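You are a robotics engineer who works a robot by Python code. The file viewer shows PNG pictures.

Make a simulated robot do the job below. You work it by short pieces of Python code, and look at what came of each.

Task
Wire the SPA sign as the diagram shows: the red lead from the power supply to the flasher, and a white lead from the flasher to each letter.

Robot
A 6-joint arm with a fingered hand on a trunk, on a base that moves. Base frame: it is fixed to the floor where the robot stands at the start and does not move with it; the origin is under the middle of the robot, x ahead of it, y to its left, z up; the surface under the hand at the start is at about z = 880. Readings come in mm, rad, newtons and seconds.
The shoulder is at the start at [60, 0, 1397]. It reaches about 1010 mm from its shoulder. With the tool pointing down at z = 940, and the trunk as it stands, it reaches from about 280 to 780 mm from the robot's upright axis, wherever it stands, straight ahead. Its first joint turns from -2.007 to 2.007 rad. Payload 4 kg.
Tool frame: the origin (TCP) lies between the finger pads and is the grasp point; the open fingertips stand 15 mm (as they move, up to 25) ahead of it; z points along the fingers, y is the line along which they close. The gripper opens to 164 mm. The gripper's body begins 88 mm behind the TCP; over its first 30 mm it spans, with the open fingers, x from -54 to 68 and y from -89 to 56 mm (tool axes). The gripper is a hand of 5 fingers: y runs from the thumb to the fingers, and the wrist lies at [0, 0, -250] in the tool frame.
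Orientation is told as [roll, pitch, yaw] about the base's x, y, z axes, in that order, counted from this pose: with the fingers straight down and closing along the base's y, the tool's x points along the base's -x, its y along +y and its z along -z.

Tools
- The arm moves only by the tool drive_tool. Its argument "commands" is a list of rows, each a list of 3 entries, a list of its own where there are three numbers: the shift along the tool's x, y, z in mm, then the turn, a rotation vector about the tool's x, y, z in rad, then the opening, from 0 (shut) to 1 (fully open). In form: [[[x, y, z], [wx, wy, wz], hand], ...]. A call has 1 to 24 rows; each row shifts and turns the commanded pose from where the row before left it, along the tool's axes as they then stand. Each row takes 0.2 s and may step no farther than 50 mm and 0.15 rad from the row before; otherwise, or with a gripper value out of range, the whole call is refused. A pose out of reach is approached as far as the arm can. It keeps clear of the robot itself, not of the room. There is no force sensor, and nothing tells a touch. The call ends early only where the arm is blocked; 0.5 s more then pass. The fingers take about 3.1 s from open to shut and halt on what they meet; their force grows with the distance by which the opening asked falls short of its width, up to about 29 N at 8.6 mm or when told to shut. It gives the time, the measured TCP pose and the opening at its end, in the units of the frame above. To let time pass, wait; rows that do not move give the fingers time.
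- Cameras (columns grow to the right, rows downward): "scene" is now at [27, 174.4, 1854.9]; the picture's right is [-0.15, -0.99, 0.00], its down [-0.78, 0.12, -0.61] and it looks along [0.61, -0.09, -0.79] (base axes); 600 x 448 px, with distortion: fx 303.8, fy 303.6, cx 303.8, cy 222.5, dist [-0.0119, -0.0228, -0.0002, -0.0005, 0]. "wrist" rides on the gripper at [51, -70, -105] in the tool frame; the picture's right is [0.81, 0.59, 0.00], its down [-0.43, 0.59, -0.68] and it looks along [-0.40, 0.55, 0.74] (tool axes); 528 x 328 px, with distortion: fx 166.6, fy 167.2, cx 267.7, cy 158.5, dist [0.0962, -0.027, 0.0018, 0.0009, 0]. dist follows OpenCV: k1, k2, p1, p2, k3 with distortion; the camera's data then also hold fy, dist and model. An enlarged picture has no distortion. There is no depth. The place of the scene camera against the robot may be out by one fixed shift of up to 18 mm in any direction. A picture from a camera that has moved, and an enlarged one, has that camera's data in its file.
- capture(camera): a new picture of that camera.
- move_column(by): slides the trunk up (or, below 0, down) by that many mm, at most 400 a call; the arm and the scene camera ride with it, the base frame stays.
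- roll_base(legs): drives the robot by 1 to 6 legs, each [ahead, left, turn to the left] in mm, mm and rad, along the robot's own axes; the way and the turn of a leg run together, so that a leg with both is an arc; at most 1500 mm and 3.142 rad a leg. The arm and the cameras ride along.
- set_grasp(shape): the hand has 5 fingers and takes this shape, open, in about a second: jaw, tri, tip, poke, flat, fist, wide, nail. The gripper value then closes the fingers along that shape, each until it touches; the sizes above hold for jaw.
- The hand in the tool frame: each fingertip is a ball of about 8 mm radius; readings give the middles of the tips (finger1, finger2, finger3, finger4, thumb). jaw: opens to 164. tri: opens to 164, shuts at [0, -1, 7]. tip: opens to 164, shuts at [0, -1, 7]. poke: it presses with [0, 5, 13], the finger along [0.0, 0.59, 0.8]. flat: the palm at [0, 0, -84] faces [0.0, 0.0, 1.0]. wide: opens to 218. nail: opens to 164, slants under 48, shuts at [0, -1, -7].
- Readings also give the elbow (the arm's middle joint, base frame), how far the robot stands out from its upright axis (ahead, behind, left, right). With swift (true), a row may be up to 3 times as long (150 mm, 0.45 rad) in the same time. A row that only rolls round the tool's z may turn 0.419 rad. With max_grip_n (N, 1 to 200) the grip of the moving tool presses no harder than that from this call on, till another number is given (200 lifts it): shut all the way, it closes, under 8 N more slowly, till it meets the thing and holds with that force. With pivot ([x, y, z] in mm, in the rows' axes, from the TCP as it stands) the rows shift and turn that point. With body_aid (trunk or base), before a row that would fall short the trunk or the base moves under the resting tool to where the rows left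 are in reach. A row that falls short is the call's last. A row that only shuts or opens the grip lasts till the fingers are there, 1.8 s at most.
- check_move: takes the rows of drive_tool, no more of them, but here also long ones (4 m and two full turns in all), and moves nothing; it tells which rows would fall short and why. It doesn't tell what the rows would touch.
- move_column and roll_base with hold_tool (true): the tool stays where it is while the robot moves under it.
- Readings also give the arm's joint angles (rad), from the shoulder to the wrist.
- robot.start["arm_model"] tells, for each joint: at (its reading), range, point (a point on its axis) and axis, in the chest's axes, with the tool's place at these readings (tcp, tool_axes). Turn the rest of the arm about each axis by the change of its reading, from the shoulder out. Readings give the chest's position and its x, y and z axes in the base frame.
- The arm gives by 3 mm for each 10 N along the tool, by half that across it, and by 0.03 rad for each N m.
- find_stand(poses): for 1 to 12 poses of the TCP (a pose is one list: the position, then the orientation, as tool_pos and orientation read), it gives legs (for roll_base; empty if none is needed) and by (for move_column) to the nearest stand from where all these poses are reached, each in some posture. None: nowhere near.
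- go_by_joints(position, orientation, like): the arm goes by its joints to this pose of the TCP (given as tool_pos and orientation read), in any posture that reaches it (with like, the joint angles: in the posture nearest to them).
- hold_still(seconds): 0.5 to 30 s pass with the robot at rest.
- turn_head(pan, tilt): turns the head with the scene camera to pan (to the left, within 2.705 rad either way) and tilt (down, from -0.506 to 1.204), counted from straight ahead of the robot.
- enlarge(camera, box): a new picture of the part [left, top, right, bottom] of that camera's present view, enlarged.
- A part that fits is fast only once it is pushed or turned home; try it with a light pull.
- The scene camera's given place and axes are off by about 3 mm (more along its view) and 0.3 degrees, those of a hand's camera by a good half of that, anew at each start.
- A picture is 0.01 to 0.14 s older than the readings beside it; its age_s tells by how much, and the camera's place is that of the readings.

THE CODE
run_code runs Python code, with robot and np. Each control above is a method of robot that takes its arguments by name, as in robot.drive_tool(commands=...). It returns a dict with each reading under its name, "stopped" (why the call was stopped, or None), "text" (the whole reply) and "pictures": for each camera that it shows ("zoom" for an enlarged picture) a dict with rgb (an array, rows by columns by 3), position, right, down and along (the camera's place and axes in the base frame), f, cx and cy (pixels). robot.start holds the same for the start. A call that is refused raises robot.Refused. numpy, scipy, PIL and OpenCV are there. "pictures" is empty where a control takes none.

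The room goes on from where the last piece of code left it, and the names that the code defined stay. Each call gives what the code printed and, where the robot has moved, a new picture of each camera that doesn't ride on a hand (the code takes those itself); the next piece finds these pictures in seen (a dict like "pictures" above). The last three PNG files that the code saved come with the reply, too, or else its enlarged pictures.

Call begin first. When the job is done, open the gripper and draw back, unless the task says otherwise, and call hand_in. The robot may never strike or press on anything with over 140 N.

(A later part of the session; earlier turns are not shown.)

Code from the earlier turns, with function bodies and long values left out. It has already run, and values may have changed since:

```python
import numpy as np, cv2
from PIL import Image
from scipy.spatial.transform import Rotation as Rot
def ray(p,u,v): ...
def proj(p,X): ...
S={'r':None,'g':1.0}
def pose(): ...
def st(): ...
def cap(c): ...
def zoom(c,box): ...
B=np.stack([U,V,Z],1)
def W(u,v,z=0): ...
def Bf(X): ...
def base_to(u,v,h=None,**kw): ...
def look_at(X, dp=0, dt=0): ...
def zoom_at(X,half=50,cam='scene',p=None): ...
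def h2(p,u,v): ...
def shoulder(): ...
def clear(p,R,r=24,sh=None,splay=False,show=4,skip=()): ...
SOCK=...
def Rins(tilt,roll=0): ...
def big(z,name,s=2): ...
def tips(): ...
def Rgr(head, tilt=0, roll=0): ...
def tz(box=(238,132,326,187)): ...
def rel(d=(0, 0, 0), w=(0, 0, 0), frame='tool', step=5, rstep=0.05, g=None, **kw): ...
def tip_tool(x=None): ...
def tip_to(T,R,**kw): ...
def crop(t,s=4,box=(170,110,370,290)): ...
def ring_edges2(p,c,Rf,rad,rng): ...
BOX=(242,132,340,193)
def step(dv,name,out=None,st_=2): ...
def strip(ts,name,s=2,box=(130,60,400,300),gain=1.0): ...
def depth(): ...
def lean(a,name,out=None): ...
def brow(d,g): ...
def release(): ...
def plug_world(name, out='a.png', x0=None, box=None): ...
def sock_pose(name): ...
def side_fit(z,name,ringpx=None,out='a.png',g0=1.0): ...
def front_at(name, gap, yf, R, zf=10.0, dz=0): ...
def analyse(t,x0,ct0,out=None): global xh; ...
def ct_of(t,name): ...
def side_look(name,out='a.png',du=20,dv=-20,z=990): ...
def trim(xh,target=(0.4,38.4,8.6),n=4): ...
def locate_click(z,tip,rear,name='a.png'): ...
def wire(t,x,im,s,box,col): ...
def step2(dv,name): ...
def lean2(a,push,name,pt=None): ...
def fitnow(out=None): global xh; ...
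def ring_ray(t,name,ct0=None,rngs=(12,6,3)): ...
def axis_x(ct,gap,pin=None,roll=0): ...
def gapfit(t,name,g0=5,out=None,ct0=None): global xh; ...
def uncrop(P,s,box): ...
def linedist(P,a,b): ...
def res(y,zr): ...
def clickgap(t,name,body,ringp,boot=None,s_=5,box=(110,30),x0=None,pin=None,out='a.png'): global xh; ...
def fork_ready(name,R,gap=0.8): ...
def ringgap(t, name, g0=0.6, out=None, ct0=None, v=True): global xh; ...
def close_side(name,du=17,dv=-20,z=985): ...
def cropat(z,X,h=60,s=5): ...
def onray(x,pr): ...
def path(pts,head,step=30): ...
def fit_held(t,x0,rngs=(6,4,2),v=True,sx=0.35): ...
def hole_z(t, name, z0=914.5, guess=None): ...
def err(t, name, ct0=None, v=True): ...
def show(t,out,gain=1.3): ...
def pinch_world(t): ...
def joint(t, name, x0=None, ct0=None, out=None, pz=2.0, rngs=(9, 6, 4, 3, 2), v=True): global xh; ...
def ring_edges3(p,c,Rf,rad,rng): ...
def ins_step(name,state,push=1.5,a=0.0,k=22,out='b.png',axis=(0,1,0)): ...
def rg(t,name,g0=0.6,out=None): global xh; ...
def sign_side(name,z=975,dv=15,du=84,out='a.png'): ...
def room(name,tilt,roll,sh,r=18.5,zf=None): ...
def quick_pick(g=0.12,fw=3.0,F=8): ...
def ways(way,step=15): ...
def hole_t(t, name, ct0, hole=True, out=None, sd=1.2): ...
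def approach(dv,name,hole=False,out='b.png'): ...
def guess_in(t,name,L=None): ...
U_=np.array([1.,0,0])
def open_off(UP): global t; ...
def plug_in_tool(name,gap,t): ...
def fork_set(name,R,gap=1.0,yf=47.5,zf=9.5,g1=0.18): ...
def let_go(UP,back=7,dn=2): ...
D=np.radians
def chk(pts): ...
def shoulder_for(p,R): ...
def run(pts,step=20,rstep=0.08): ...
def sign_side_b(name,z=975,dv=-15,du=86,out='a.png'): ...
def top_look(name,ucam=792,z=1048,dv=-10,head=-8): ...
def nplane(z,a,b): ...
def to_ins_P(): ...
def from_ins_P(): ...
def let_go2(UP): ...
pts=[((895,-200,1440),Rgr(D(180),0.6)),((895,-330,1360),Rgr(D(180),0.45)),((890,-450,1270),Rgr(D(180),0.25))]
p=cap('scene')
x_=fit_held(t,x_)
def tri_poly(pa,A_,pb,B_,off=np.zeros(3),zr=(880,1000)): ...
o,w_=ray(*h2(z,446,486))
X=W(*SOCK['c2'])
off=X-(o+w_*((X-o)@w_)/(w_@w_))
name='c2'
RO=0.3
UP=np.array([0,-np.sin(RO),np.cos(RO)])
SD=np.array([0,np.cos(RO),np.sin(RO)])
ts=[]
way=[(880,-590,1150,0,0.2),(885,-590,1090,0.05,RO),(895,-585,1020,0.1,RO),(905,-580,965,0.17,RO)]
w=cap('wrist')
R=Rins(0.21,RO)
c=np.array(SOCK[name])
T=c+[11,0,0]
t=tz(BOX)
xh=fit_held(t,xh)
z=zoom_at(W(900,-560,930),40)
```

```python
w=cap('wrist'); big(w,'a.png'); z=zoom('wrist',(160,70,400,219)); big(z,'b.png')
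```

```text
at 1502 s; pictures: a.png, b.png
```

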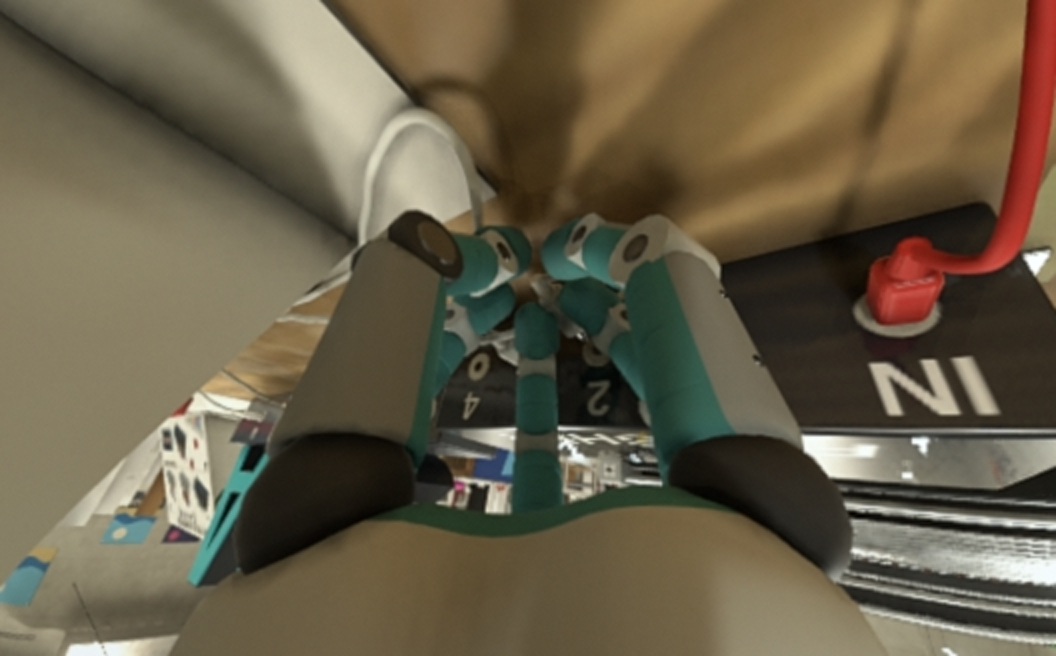

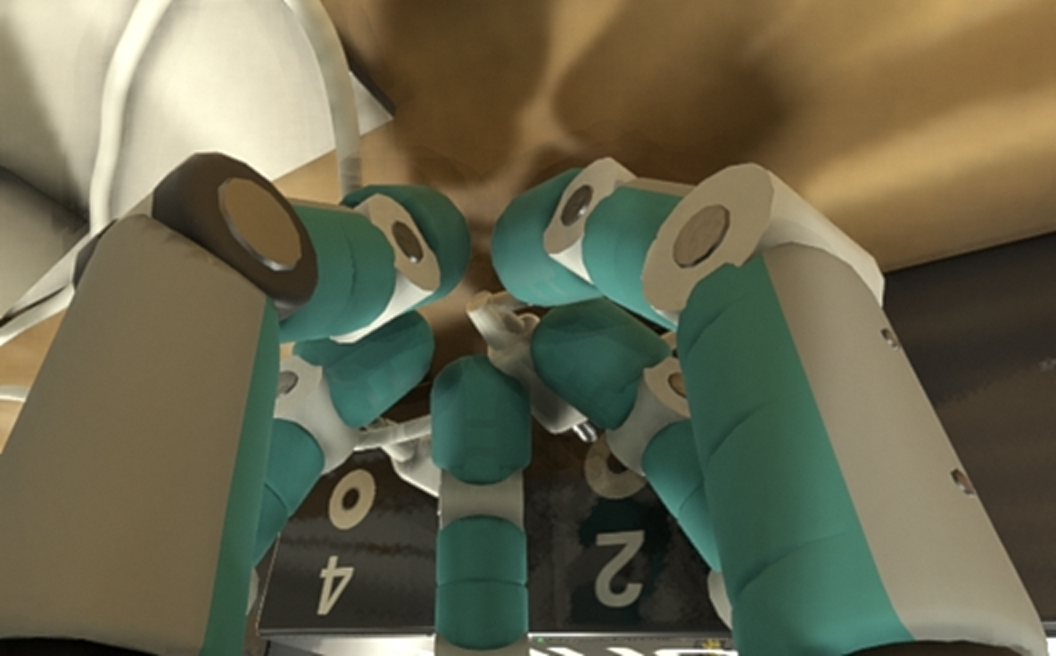

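```python
def Rh(head,tilt,roll): return B@Rot.from_euler('x',roll).as_matrix()@B.T@Rgr(D(head),tilt)
pts=[((908,-578,950),Rh(180,0.18,0.3)),((897,-590,1020),Rh(180,0.1,0.3)),((895,-640,1090),Rh(195,0.1,0.2)),((915,-725,1085),Rh(220,0.15,0.1))]
for p_,R_ in pts: print(clear(p_,R_,20,shoulder_for(p_,R_),show=3))
chk(pts); run(pts,step=12); t=tz(BOX); x_=fit_held(t,xh); big(t,'c.png'); w=cap('wrist'); big(w,'a.png')
z=zoom_at(W(900,-620,980),80); big(z,'b.png')
```

```text
[('flasher', 'f2', 24.5), ('card', 'palm', 38.0), ('table', 'f1', 48.2)]
[('card', 'palm', 31.8), ('flasher', 'f2', 60.8), ('table', 'f1', 118.6)]
[('card', 'th', 62.6), ('flasher', 'f2', 127.4), ('supply', 'f2', 167.4)]
[('card', 'palm', 118.1), ('flasher', 'f3', 132.2), ('supply', 'f3', 138.4)]
(908, -578, 950) (639, 'j6', 0.43)
(897, -590, 1020) (645, 'j6', 0.63)
(895, -640, 1090) (632, 'j6', 0.72)
(915, -725, 1085) (603, 'j6', 0.64)
every row is in reach
fingertips at the last pose, as now bent (base frame): [[1104.0, -429.0, 1079.0], [1089.0, -442.0, 1081.0], [1071.0, -430.0, 1083.0], [1076.0, -410.0, 1080.0], [1097.0, -409.0, 1079.0]] 4
held [ 0.614 34.365 10.759 -0.009 -0.038 -0.005] tip [ 0.697 43.58  10.409] (60, 0.25324161412660473)
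at 1508 s; pictures: scene, c.png, a.png, b.png
```

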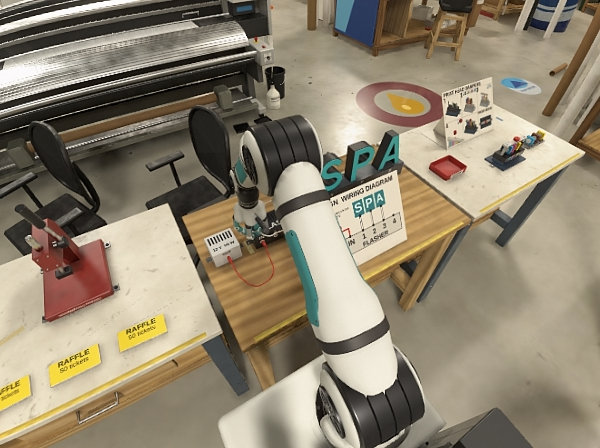

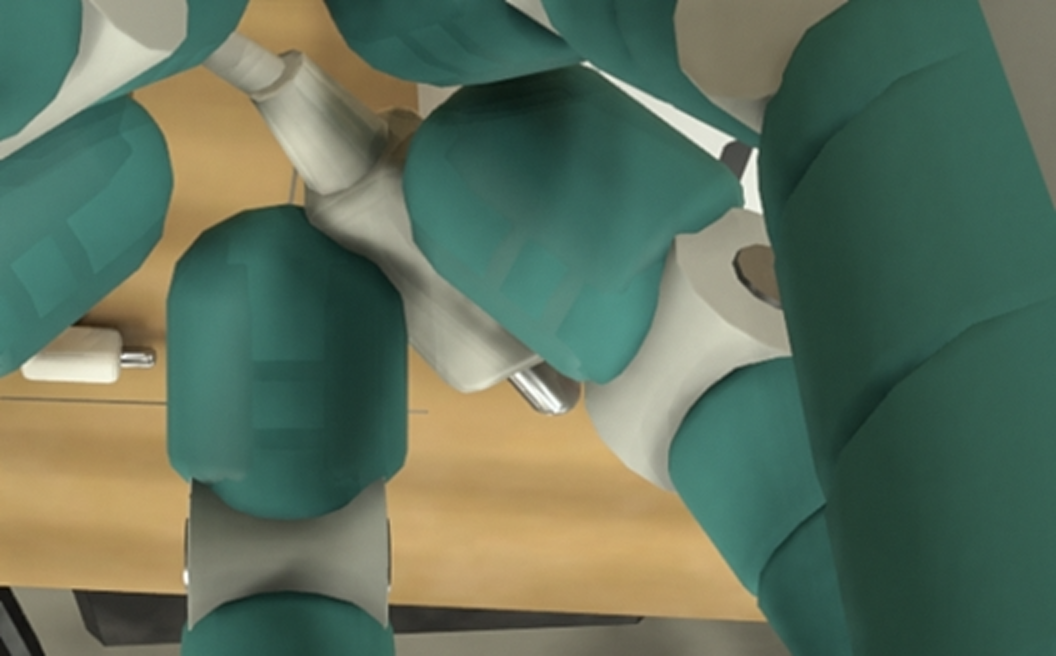

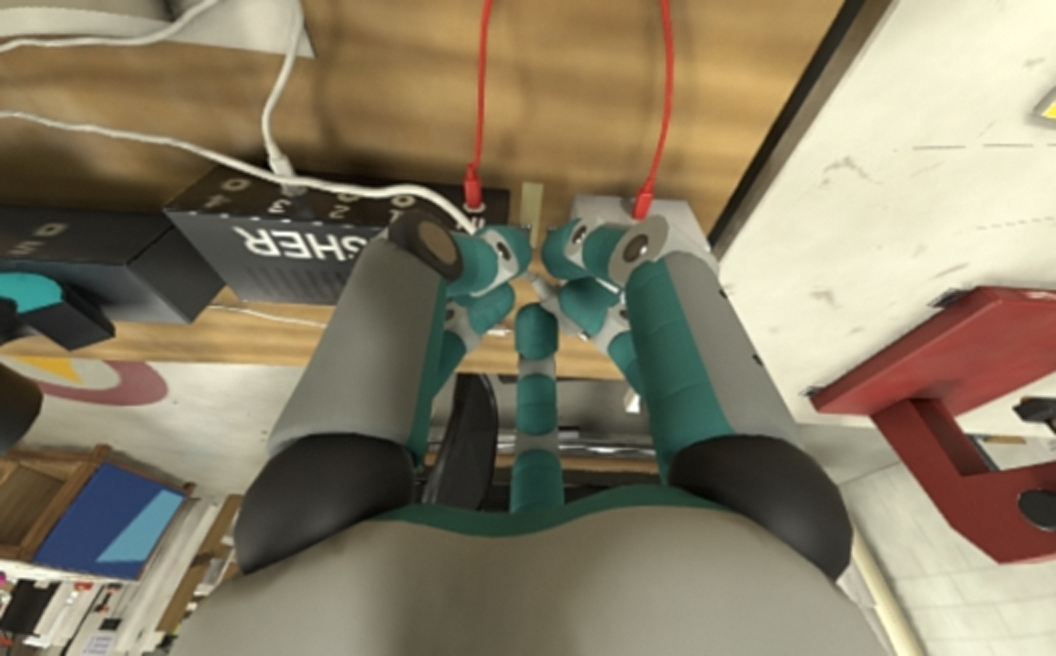

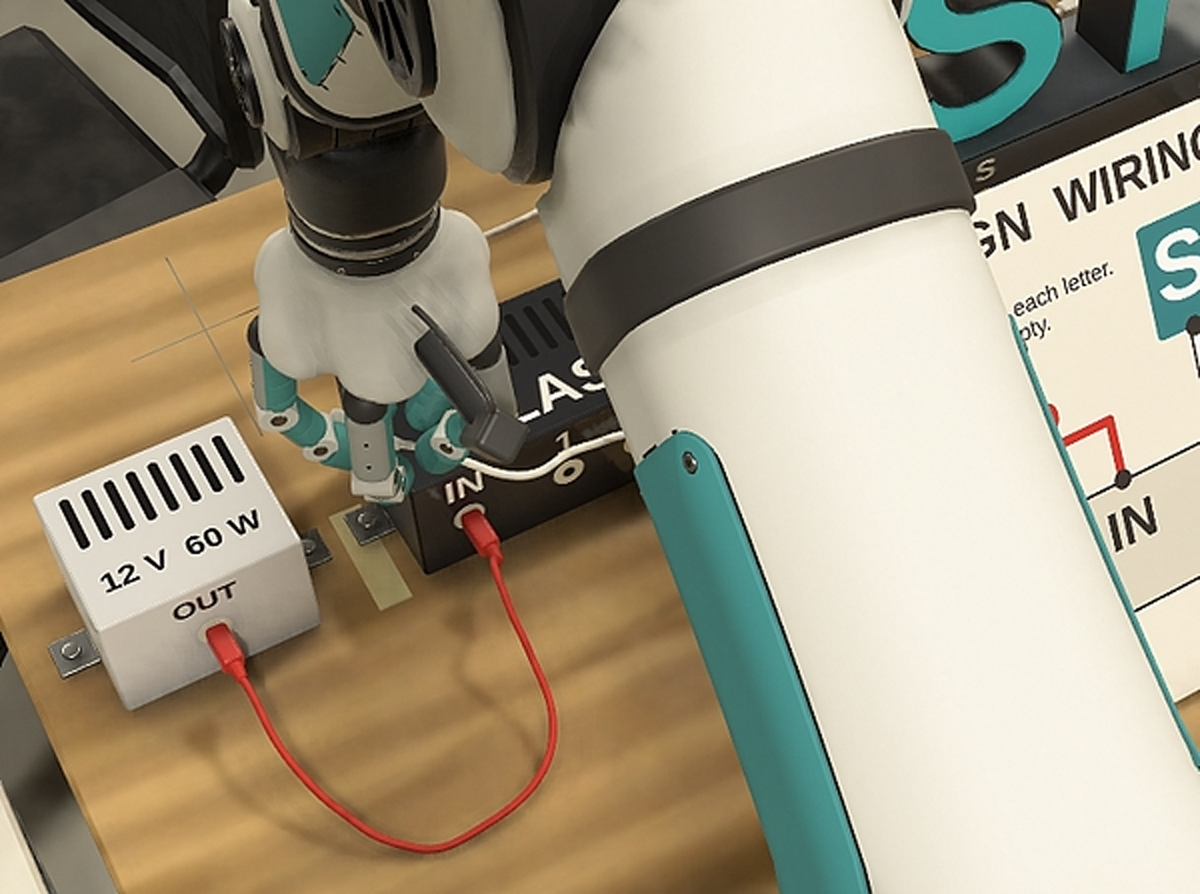

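```python
pts=[((945,-705,1020),Rh(215,0.12,0.1)),((955,-685,965),Rh(205,0.1,0.15)),((945,-650,955),Rh(190,0.1,0.22))]
for p_,R_ in pts: print(clear(p_,R_,20,shoulder_for(p_,R_),show=3))
chk(pts); run(pts,step=10); w=cap('wrist'); big(w,'c.png')
pts=[((925,-610,950),Rh(182,0.15,0.3)),((910,-582,945),Rh(180,0.19,0.3))]
for p_,R_ in pts: print(clear(p_,R_,20,shoulder_for(p_,R_),show=3))
run(pts,step=8); t=tz(BOX); x_=fit_held(t,xh); big(t,'b.png'); w=cap('wrist'); big(w,'a.png'); st()
```

```text
[('card', 'palm', 89.2), ('flasher', 'f3', 91.8), ('supply', 'f3', 109.0)]
[('table', 'f1', 66.8), ('flasher', 'f3', 68.6), ('card', 'palm', 81.8)]
[('table', 'f1', 55.2), ('flasher', 'f3', 59.4), ('card', 'palm', 63.6)]
(945, -705, 1020) (590, 'j6', 0.52)
(955, -685, 965) (597, 'j6', 0.45)
(945, -650, 955) (611, 'j6', 0.46)
every row is in reach
fingertips at the last pose, as now bent (base frame): [[1104.0, -355.0, 947.0], [1084.0, -359.0, 949.0], [1074.0, -340.0, 953.0], [1089.0, -325.0, 953.0], [1108.0, -335.0, 949.0]] 3
[('flasher', 'f2', 40.9), ('table', 'f1', 48.4), ('card', 'palm', 48.8)]
[('flasher', 'f2', 25.4), ('card', 'palm', 40.2), ('table', 'f1', 43.2)]
held [ 1.165 33.218  9.602 -0.002 -0.024 -0.002] tip [ 1.184 42.437  9.384] (57, 0.2181230125453048)
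{'clock': 1514.9, 'tool_pos': [1039.7, -288.8, 944.1], 'orientation': [0.186, -0.301, 1.869], 'gripper_width': 19.9, 'joint angles': [0.215, 1.176, 0.0, 1.393, -0.681, 0.398, 0.363], 'robot x, y, heading': [1758.5, -279.7, -2.847], 'trunk travel left (down, up)': [-929.0, 61.0], 'stands out': [736.0, 348.0, 308.0, 318.0]}
at 1515 s; pictures: scene, c.png, b.png, a.png
```

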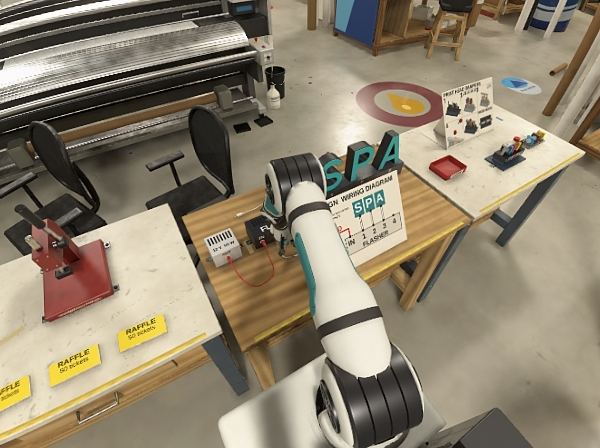

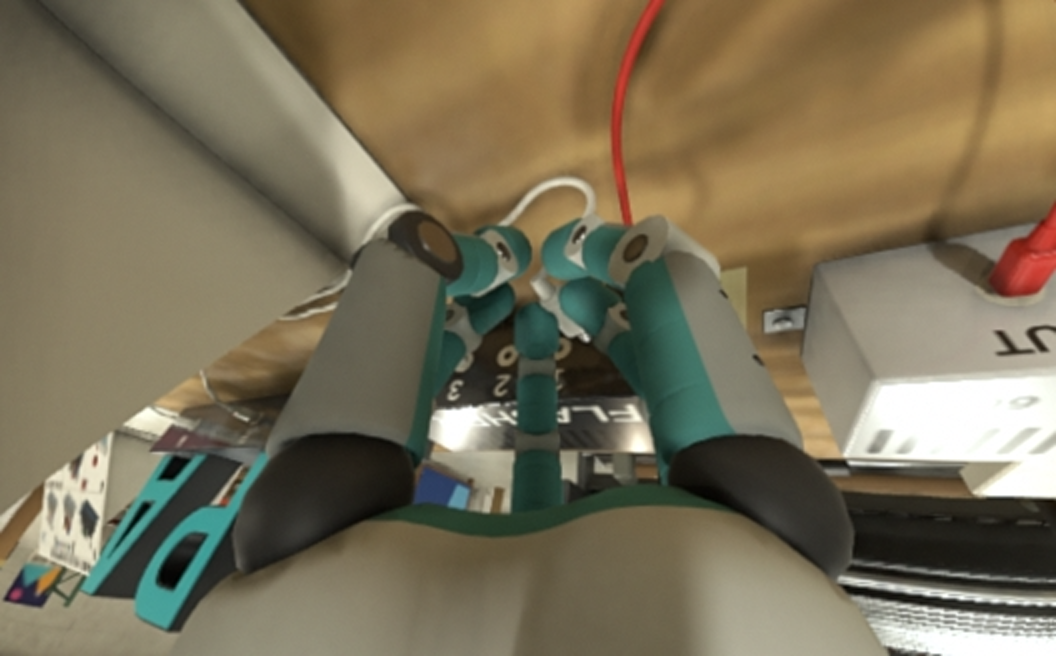

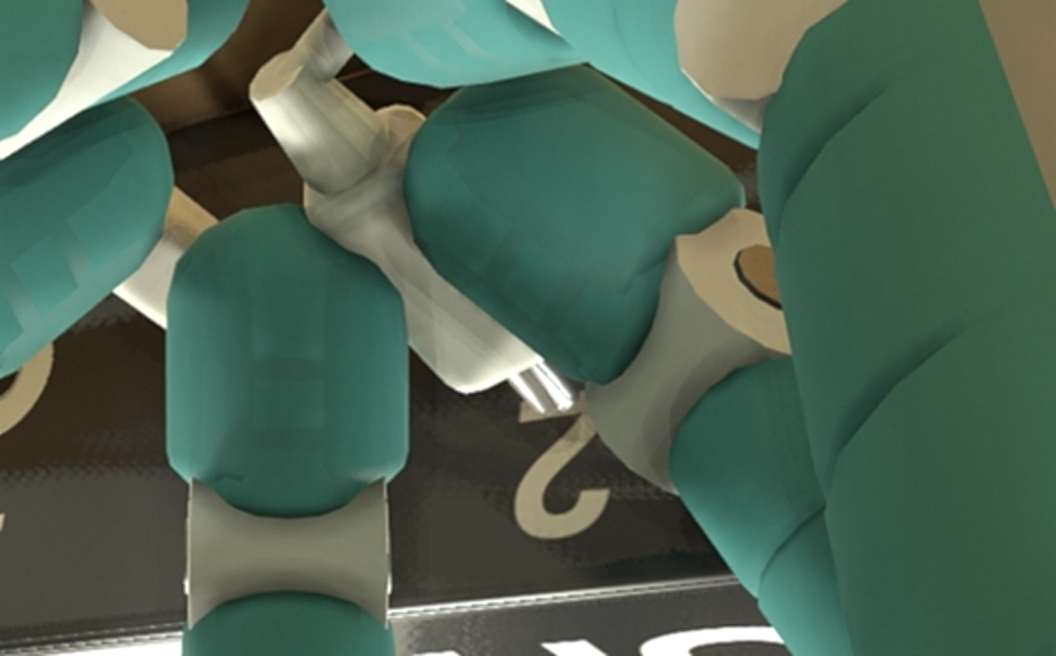

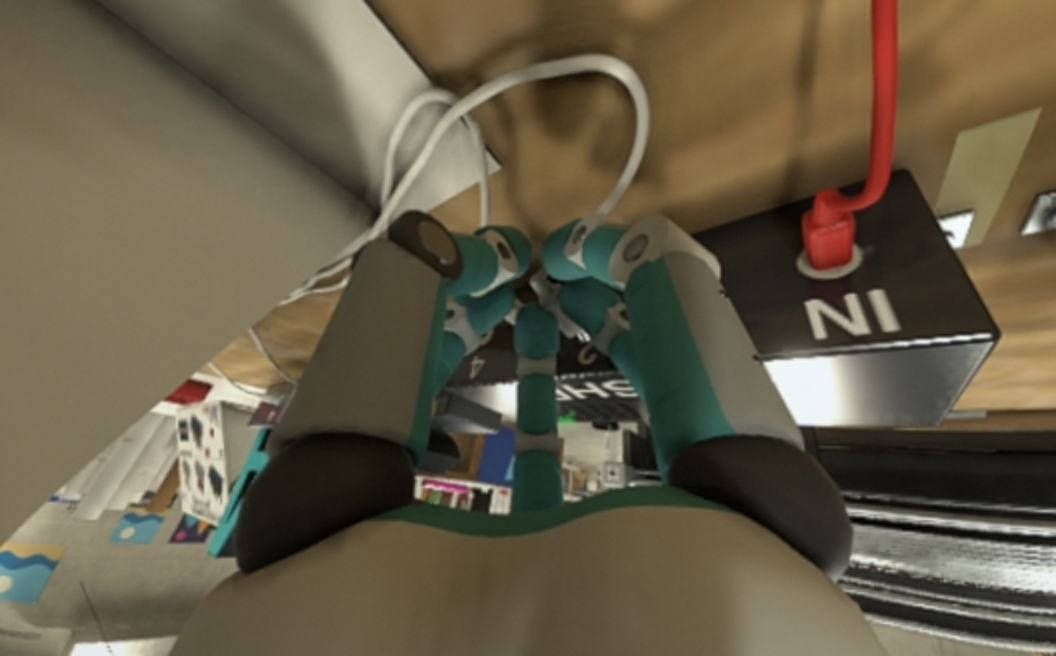

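```python
xh=fit_held(t,xh)
R=Rins(0.21,RO); c=np.array(SOCK[name]); T=c+[9,0,0]; ts=[]
tip_to(T,R,step=6,rstep=0.04); t=tz(BOX); ts.append(t); xh=fit_held(t,xh); d=hole_t(t,name,ct_of(t,name),out='b.png'); tips(); big(t,'a.png')
```

```text
held [ 1.165 33.218  9.602 -0.002 -0.024 -0.002] tip [ 1.184 42.437  9.384] (57, 0.2181230125453048)
held [ 1.141 33.711  9.873 -0.013 -0.045  0.018] tip [ 1.259 42.922  9.456] (62, 0.21828474535087738)
hole-tip [-7.17 -0.19  0.65] ct [ 1.2 50.1 10.3] ct-cw [-0.3  1.   0. ] 18 36
w 19.9 tips [[16.8, -5.2, 6.4], [10.4, 14.9, 6.8], [-10.8, 14.4, 5.9], [-16.9, -6.3, 6.5], [-0.3, -17.6, 5.8]] tcp [ 899.4 -570.5  917.1]
at 1517 s; pictures: scene, b.png, a.png
```

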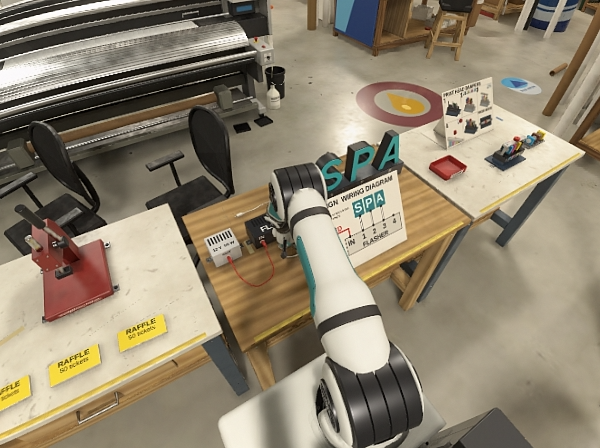

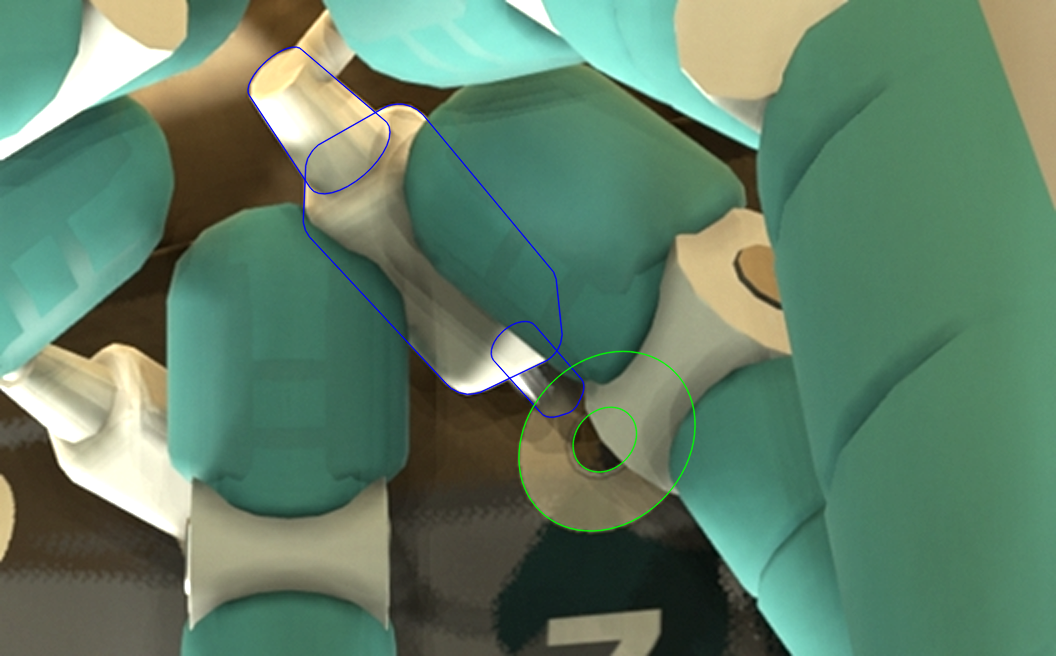

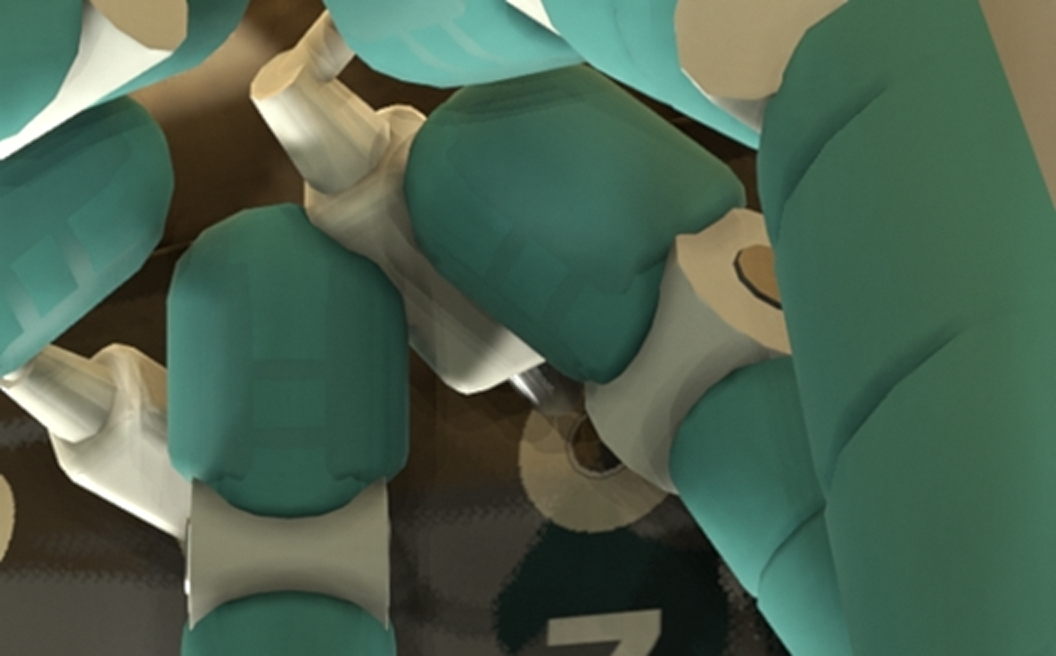

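```python
t,d=approach([-3.3,d[1],d[2]],name,hole=True,out='a.png'); tips()
t,d=approach([max(d[0]+1.3,-3),np.clip(d[1],-1,1),np.clip(d[2],-1,1)],name,hole=True,out='b.png'); tips()
Image.fromarray(np.clip(np.hstack([crop(tt,5,(220,150,360,270)) for tt in ts[-2:]]).astype(float)*1.5,0,255).astype(np.uint8)).save('c.png')
```

```text
hole-tip [-3.84  0.07 -0.68] ct [ 1.4 46.5 10.9] ct-cw [-0.5  0.5 -0.7] 18 26
w 19.9 tips [[16.8, -5.2, 6.4], [10.4, 14.9, 6.8], [-10.8, 14.4, 5.9], [-16.9, -6.3, 6.5], [-0.3, -17.6, 5.8]] tcp [ 895.3 -571.7  916.4]
hole-tip [-2.28  0.83 -0.5 ] ct [ 0.6 45.  10.6] ct-cw [-0.4  0.8 -0.2] 13 28
w 19.9 tips [[17.9, -5.9, 6.9], [10.4, 14.9, 6.8], [-10.8, 14.4, 5.9], [-16.9, -6.3, 6.5], [-0.3, -17.6, 5.8]] tcp [ 893.6 -571.5  915.7]
at 1518 s; pictures: scene, a.png, b.png, c.png
```

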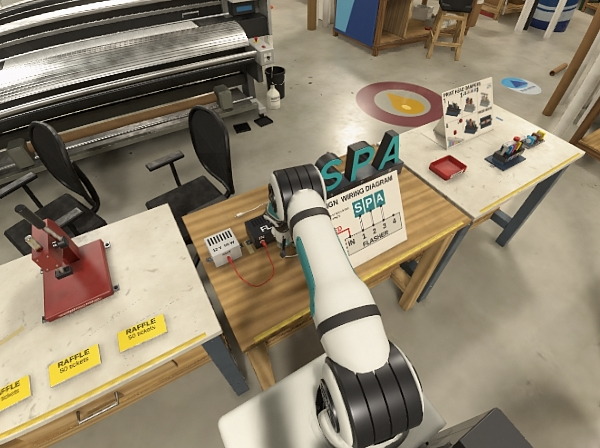

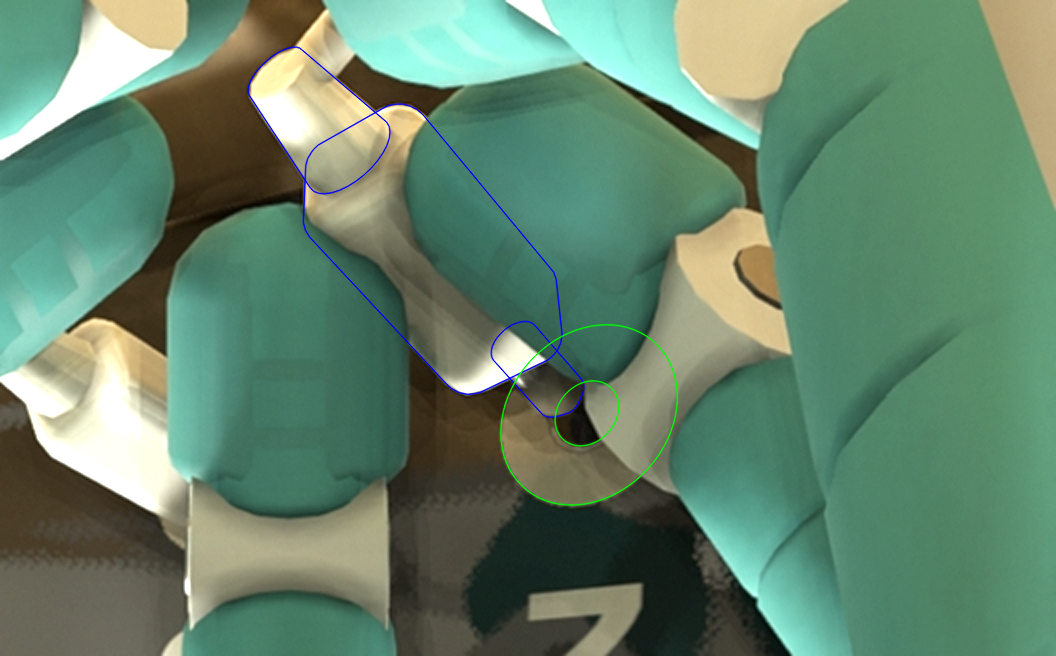

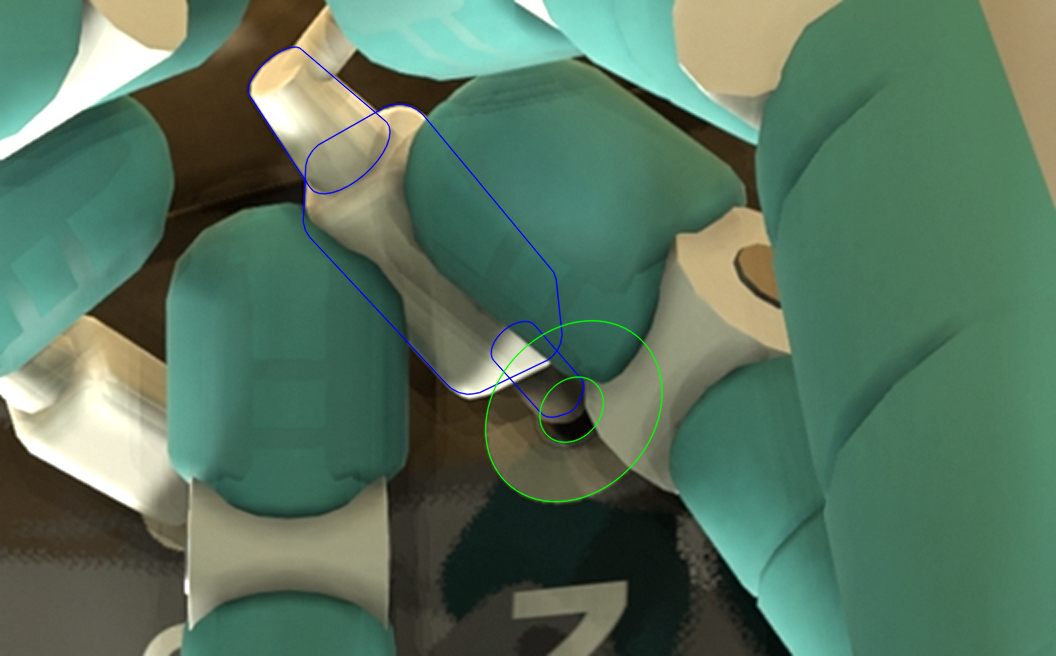

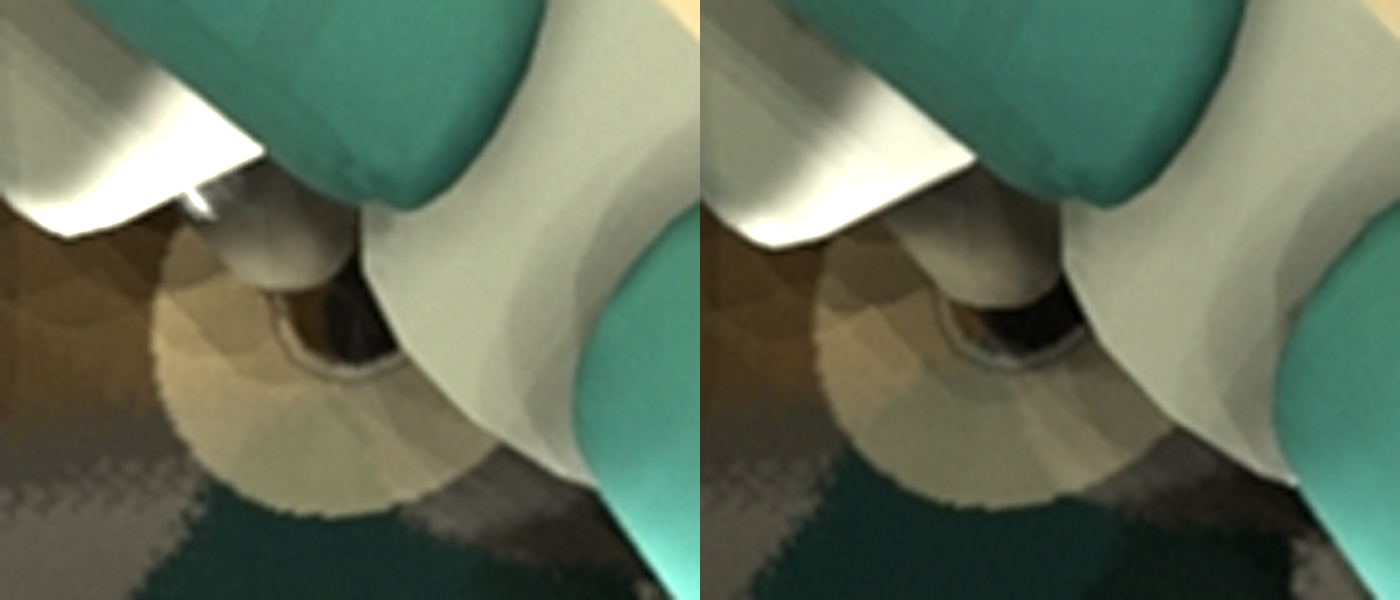

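```python
for dv in [UP*1.0-U_*1.3,UP*1.5-U_*1.0,UP*2-U_*0.8]:
    rel(dv,frame='bench',step=2.5); t=tz(BOX); ts.append(t); tips()
Image.fromarray(np.clip(np.hstack([crop(tt,4,(200,120,350,270)) for tt in ts[-3:]]).astype(float)*1.4,0,255).astype(np.uint8)).save('c.png')
x0,ct0=guess_in(t,name); stt=joint(t,name,x0=x0,ct0=ct0,out='b.png')
```

```text
w 20.0 tips [[17.1, -6.6, 5.8], [11.1, 13.4, 6.9], [-11.1, 14.1, 6.3], [-16.9, -6.3, 6.5], [-0.3, -17.6, 5.8]] tcp [ 894.  -572.9  918.4]
w 19.7 tips [[16.8, -5.5, 7.2], [10.7, 13.3, 6.7], [-11.1, 14.1, 6.3], [-16.9, -6.3, 6.5], [-0.3, -17.6, 5.8]] tcp [ 893.3 -572.2  917.9]
w 20.2 tips [[17.1, -6.5, 6.3], [10.7, 13.3, 6.7], [-11.1, 14.1, 6.3], [-16.9, -6.3, 6.5], [-0.3, -17.6, 5.8]] tcp [ 893.6 -571.5  920.1]
gap 7.75 up 0.162 side -0.06 | xh [ 1.1  32.8  11.25 -0.01  0.03  0.04] ct [ 1.2 40.5 11.7] ct-cw [-0.3 -0.6 -1.4] {'body': 23, 'boot': 19} 12 tilt 0.197
at 1520 s; pictures: scene, c.png, b.png
```

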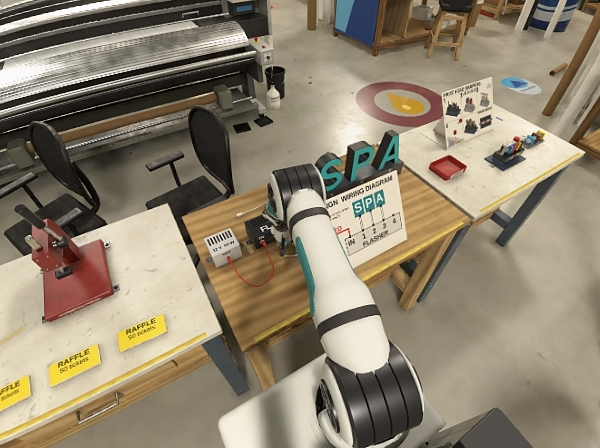

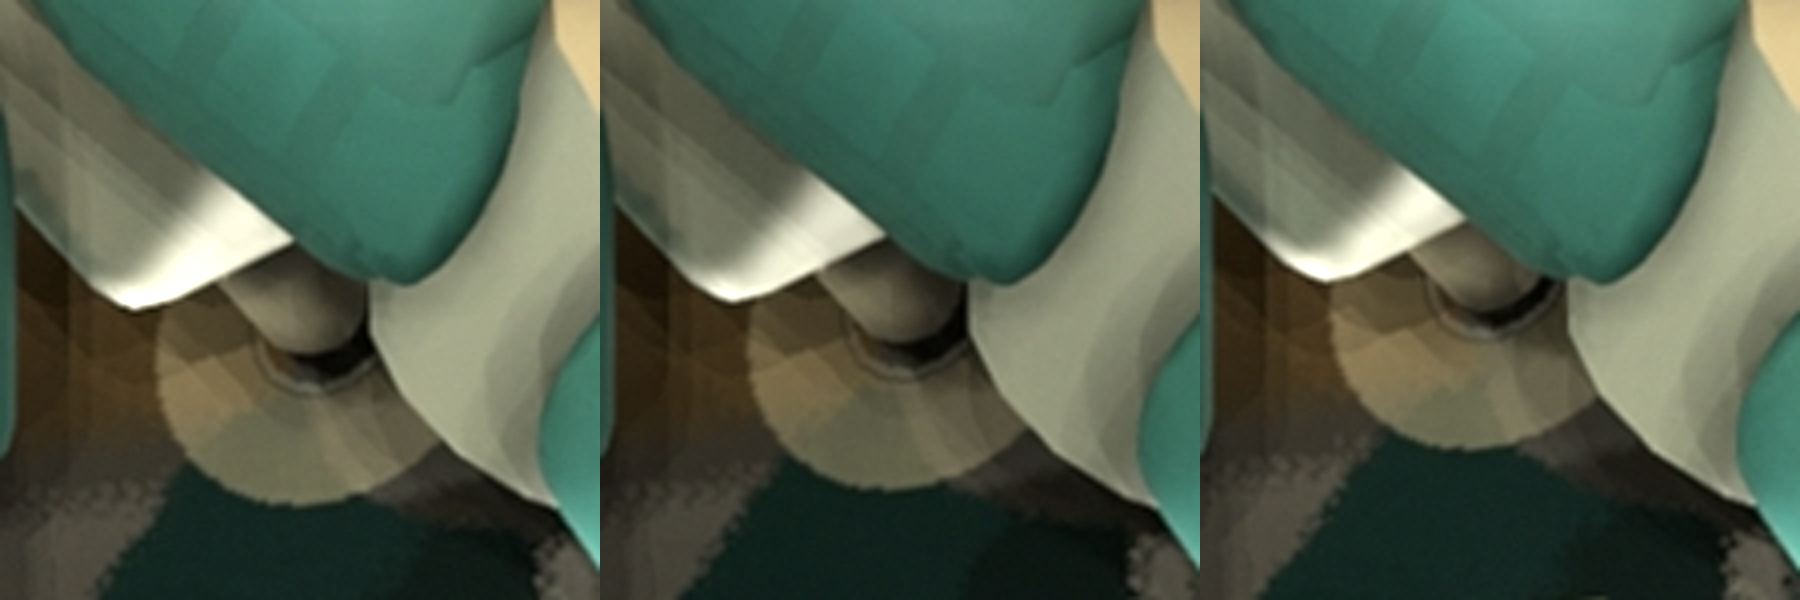

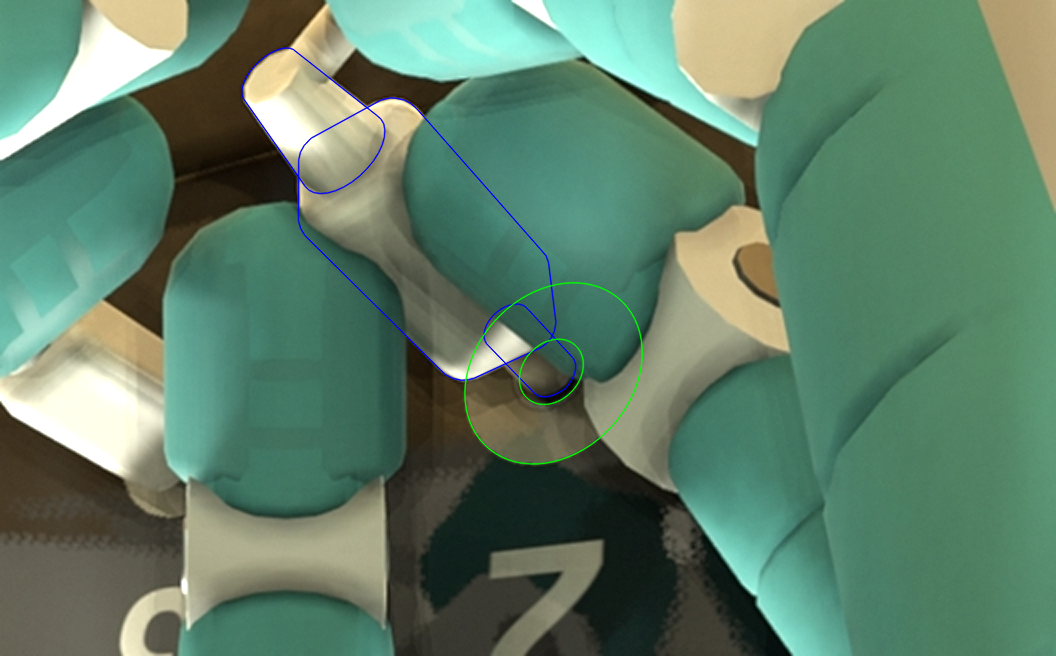

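```python
PINCH=np.array([0.6,17.5,12.0])
for push,a in ((0.7,0),(0.9,0),(1.1,0.02),(1.1,0.02)):
    stt=ins_step(name,stt,push,a,axis=SD); tips()
Image.fromarray(np.clip(np.hstack([crop(tt,2.5,(160,90,340,270)) for tt in ts[-4:]]).astype(float)*1.3,0,255).astype(np.uint8)).save('c.png'); print(clear(Bf(pose()[0]),pose()[1],18,shoulder()))
```

```text
gap 7.13 up 0.113 side -0.041 | xh [ 0.93 32.62 12.75 -0.    0.09  0.06] ct [ 0.9 39.7 13.6] ct-cw [ 0.7 -1.6 -0.6] {'body': 25, 'boot': 17} 14 tilt 0.196
w 20.1 tips [[17.1, -6.5, 6.3], [11.0, 14.1, 7.2], [-11.1, 14.1, 6.3], [-16.9, -6.3, 6.5], [-0.3, -17.6, 5.8]] tcp [ 890.6 -574.1  921.9]
gap 6.82 up 0.063 side -0.028 | xh [ 0.79 32.53 14.22 -0.01  0.14  0.06] ct [ 0.8 39.2 15.4] ct-cw [ 0.8 -1.  -1.4] {'body': 25, 'boot': 16} 17 tilt 0.195
w 19.7 tips [[17.1, -6.5, 6.3], [11.0, 14.1, 7.2], [-11.1, 14.1, 6.3], [-16.9, -6.3, 6.5], [-0.3, -17.6, 5.8]] tcp [ 891.8 -574.3  921.8]
gap 6.51 up 0.016 side -0.0 | xh [ 0.55 31.7  15.32  0.01  0.21  0.04] ct [ 0.4 38.  16.9] ct-cw [-1.2 -1.5 -2.2] {'body': 25, 'boot': 17} 17 tilt 0.211
w 20.2 tips [[16.5, -4.9, 5.6], [11.0, 14.1, 7.2], [-11.1, 14.1, 6.3], [-16.9, -6.3, 6.5], [-0.3, -17.6, 5.8]] tcp [ 889.6 -574.   924.3]
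gap 6.34 up -0.007 side -0.005 | xh [ 0.68 31.16 16.24 -0.01  0.25  0.04] ct [ 0.6 37.2 18.2] ct-cw [ 0.4 -1.9 -1.8] {'body': 24, 'boot': 16} 18 tilt 0.233
w 19.9 tips [[17.0, -5.8, 6.2], [10.7, 14.4, 6.1], [-11.1, 14.1, 6.3], [-16.9, -6.3, 6.5], [-0.3, -17.6, 5.8]] tcp [ 889.1 -573.9  924.7]
[('flasher', 'f2', 4.3), ('table', 'f1', 23.4), ('foot', 'th', 30.0), ('card', 'wrist', 30.3)]
at 1523 s; pictures: scene, b.png, c.png
```

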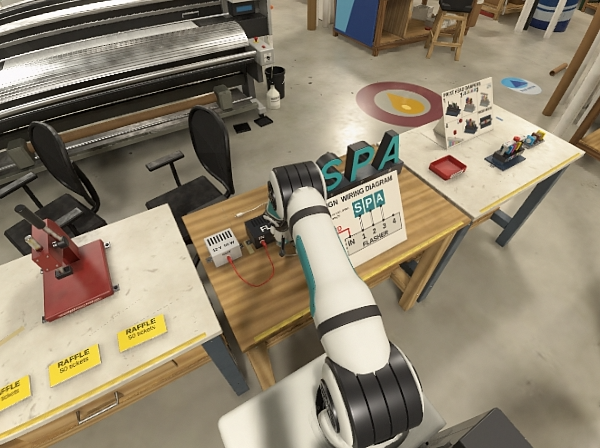

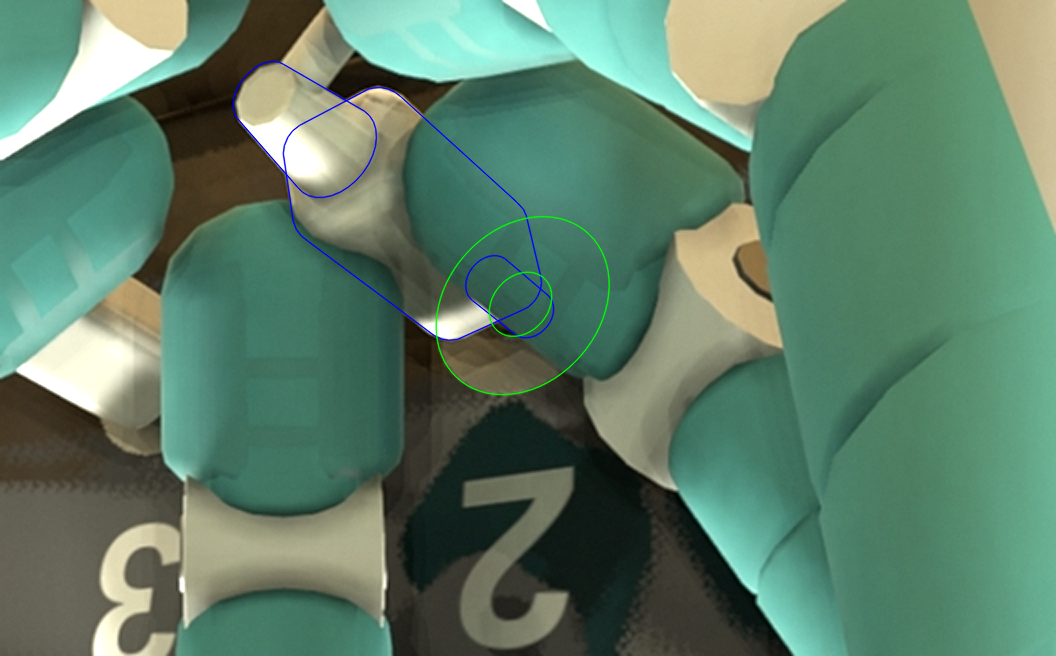

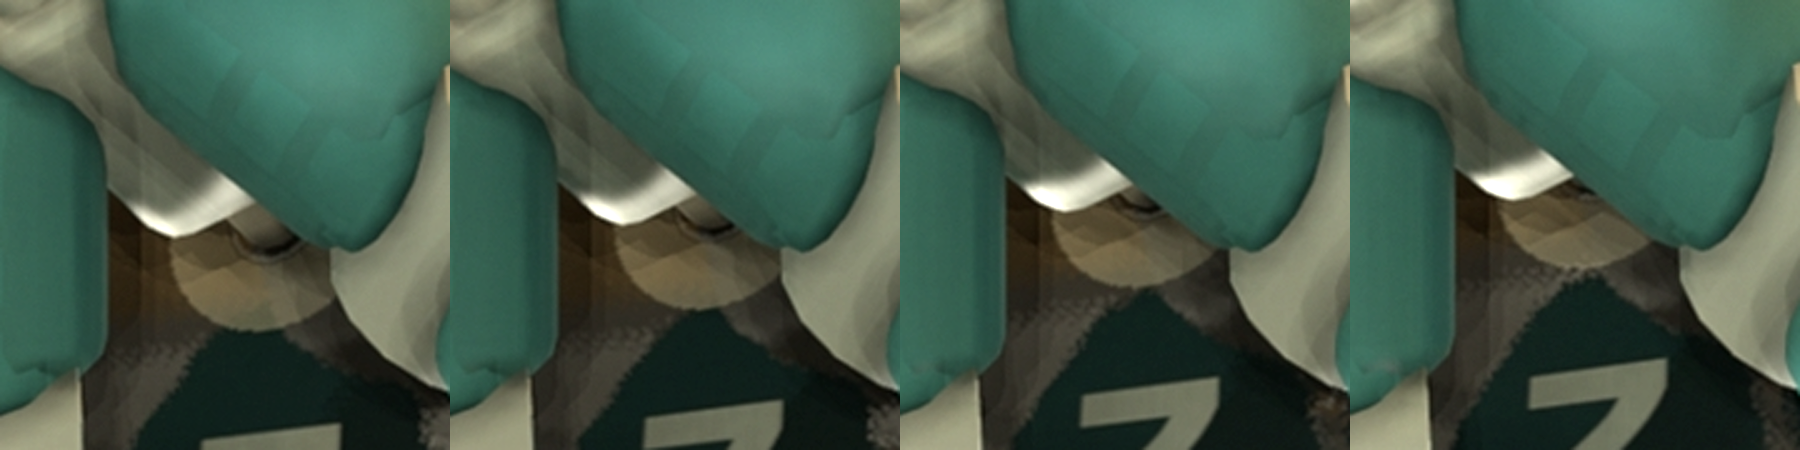

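```python
def dith(dv,out='b.png'):
    global t
    rel(dv,frame='bench',step=2.5); t=tz(BOX); ts.append(t); Rq=B.T@pose()[1]
    return joint(t,name,x0=xh,ct0=S['ct']-0.6*Rq.T@np.array(dv),out=out)
for dv in [-UP*1.5-U_*0.5,-SD*1.5-U_*0.3,SD*3-U_*0.3,-SD*1.5+UP*1.0-U_*0.4]:
    stt=dith(dv)
tips(); Image.fromarray(np.clip(np.hstack([crop(tt,2.5,(160,90,340,270)) for tt in ts[-4:]]).astype(float)*1.3,0,255).astype(np.uint8)).save('c.png'); print(clear(Bf(pose()[0]),pose()[1],18,shoulder()))
```

```text
gap 5.83 up 0.028 side -0.007 | xh [ 0.57 30.77 15.2   0.    0.22  0.04] ct [ 0.5 36.4 16.8] ct-cw [-0.2 -0.8 -2.5] {'body': 26, 'boot': 13} 15 tilt 0.234
gap 5.51 up 0.068 side 0.013 | xh [-0.14 30.9  14.59  0.03  0.19  0.05] ct [-0.6 36.3 15.8] ct-cw [ 0.1 -1.1 -2.2] {'body': 25, 'boot': 15} 13 tilt 0.236
gap 5.06 up 0.031 side -0.046 | xh [ 1.34 30.77 14.78 -0.03  0.21  0.06] ct [ 1.5 35.7 16. ] ct-cw [-0.3 -0.4 -1.6] {'body': 24, 'boot': 17} 14 tilt 0.235
gap 5.14 up 0.004 side -0.001 | xh [ 0.73 30.47 15.1   0.    0.24  0.03] ct [ 0.7 35.4 16.6] ct-cw [-0.1 -1.6 -0.5] {'body': 26, 'boot': 16} 13 tilt 0.234
w 20.2 tips [[18.0, -5.7, 5.7], [10.8, 14.2, 5.5], [-10.6, 14.4, 5.9], [-16.9, -6.3, 6.5], [-0.3, -17.6, 5.8]] tcp [ 888.3 -574.3  923. ]
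[('flasher', 'f2', 3.0), ('table', 'f1', 21.7), ('foot', 'th', 29.0), ('card', 'wrist', 30.4)]
at 1525 s; pictures: scene, b.png, c.png
```

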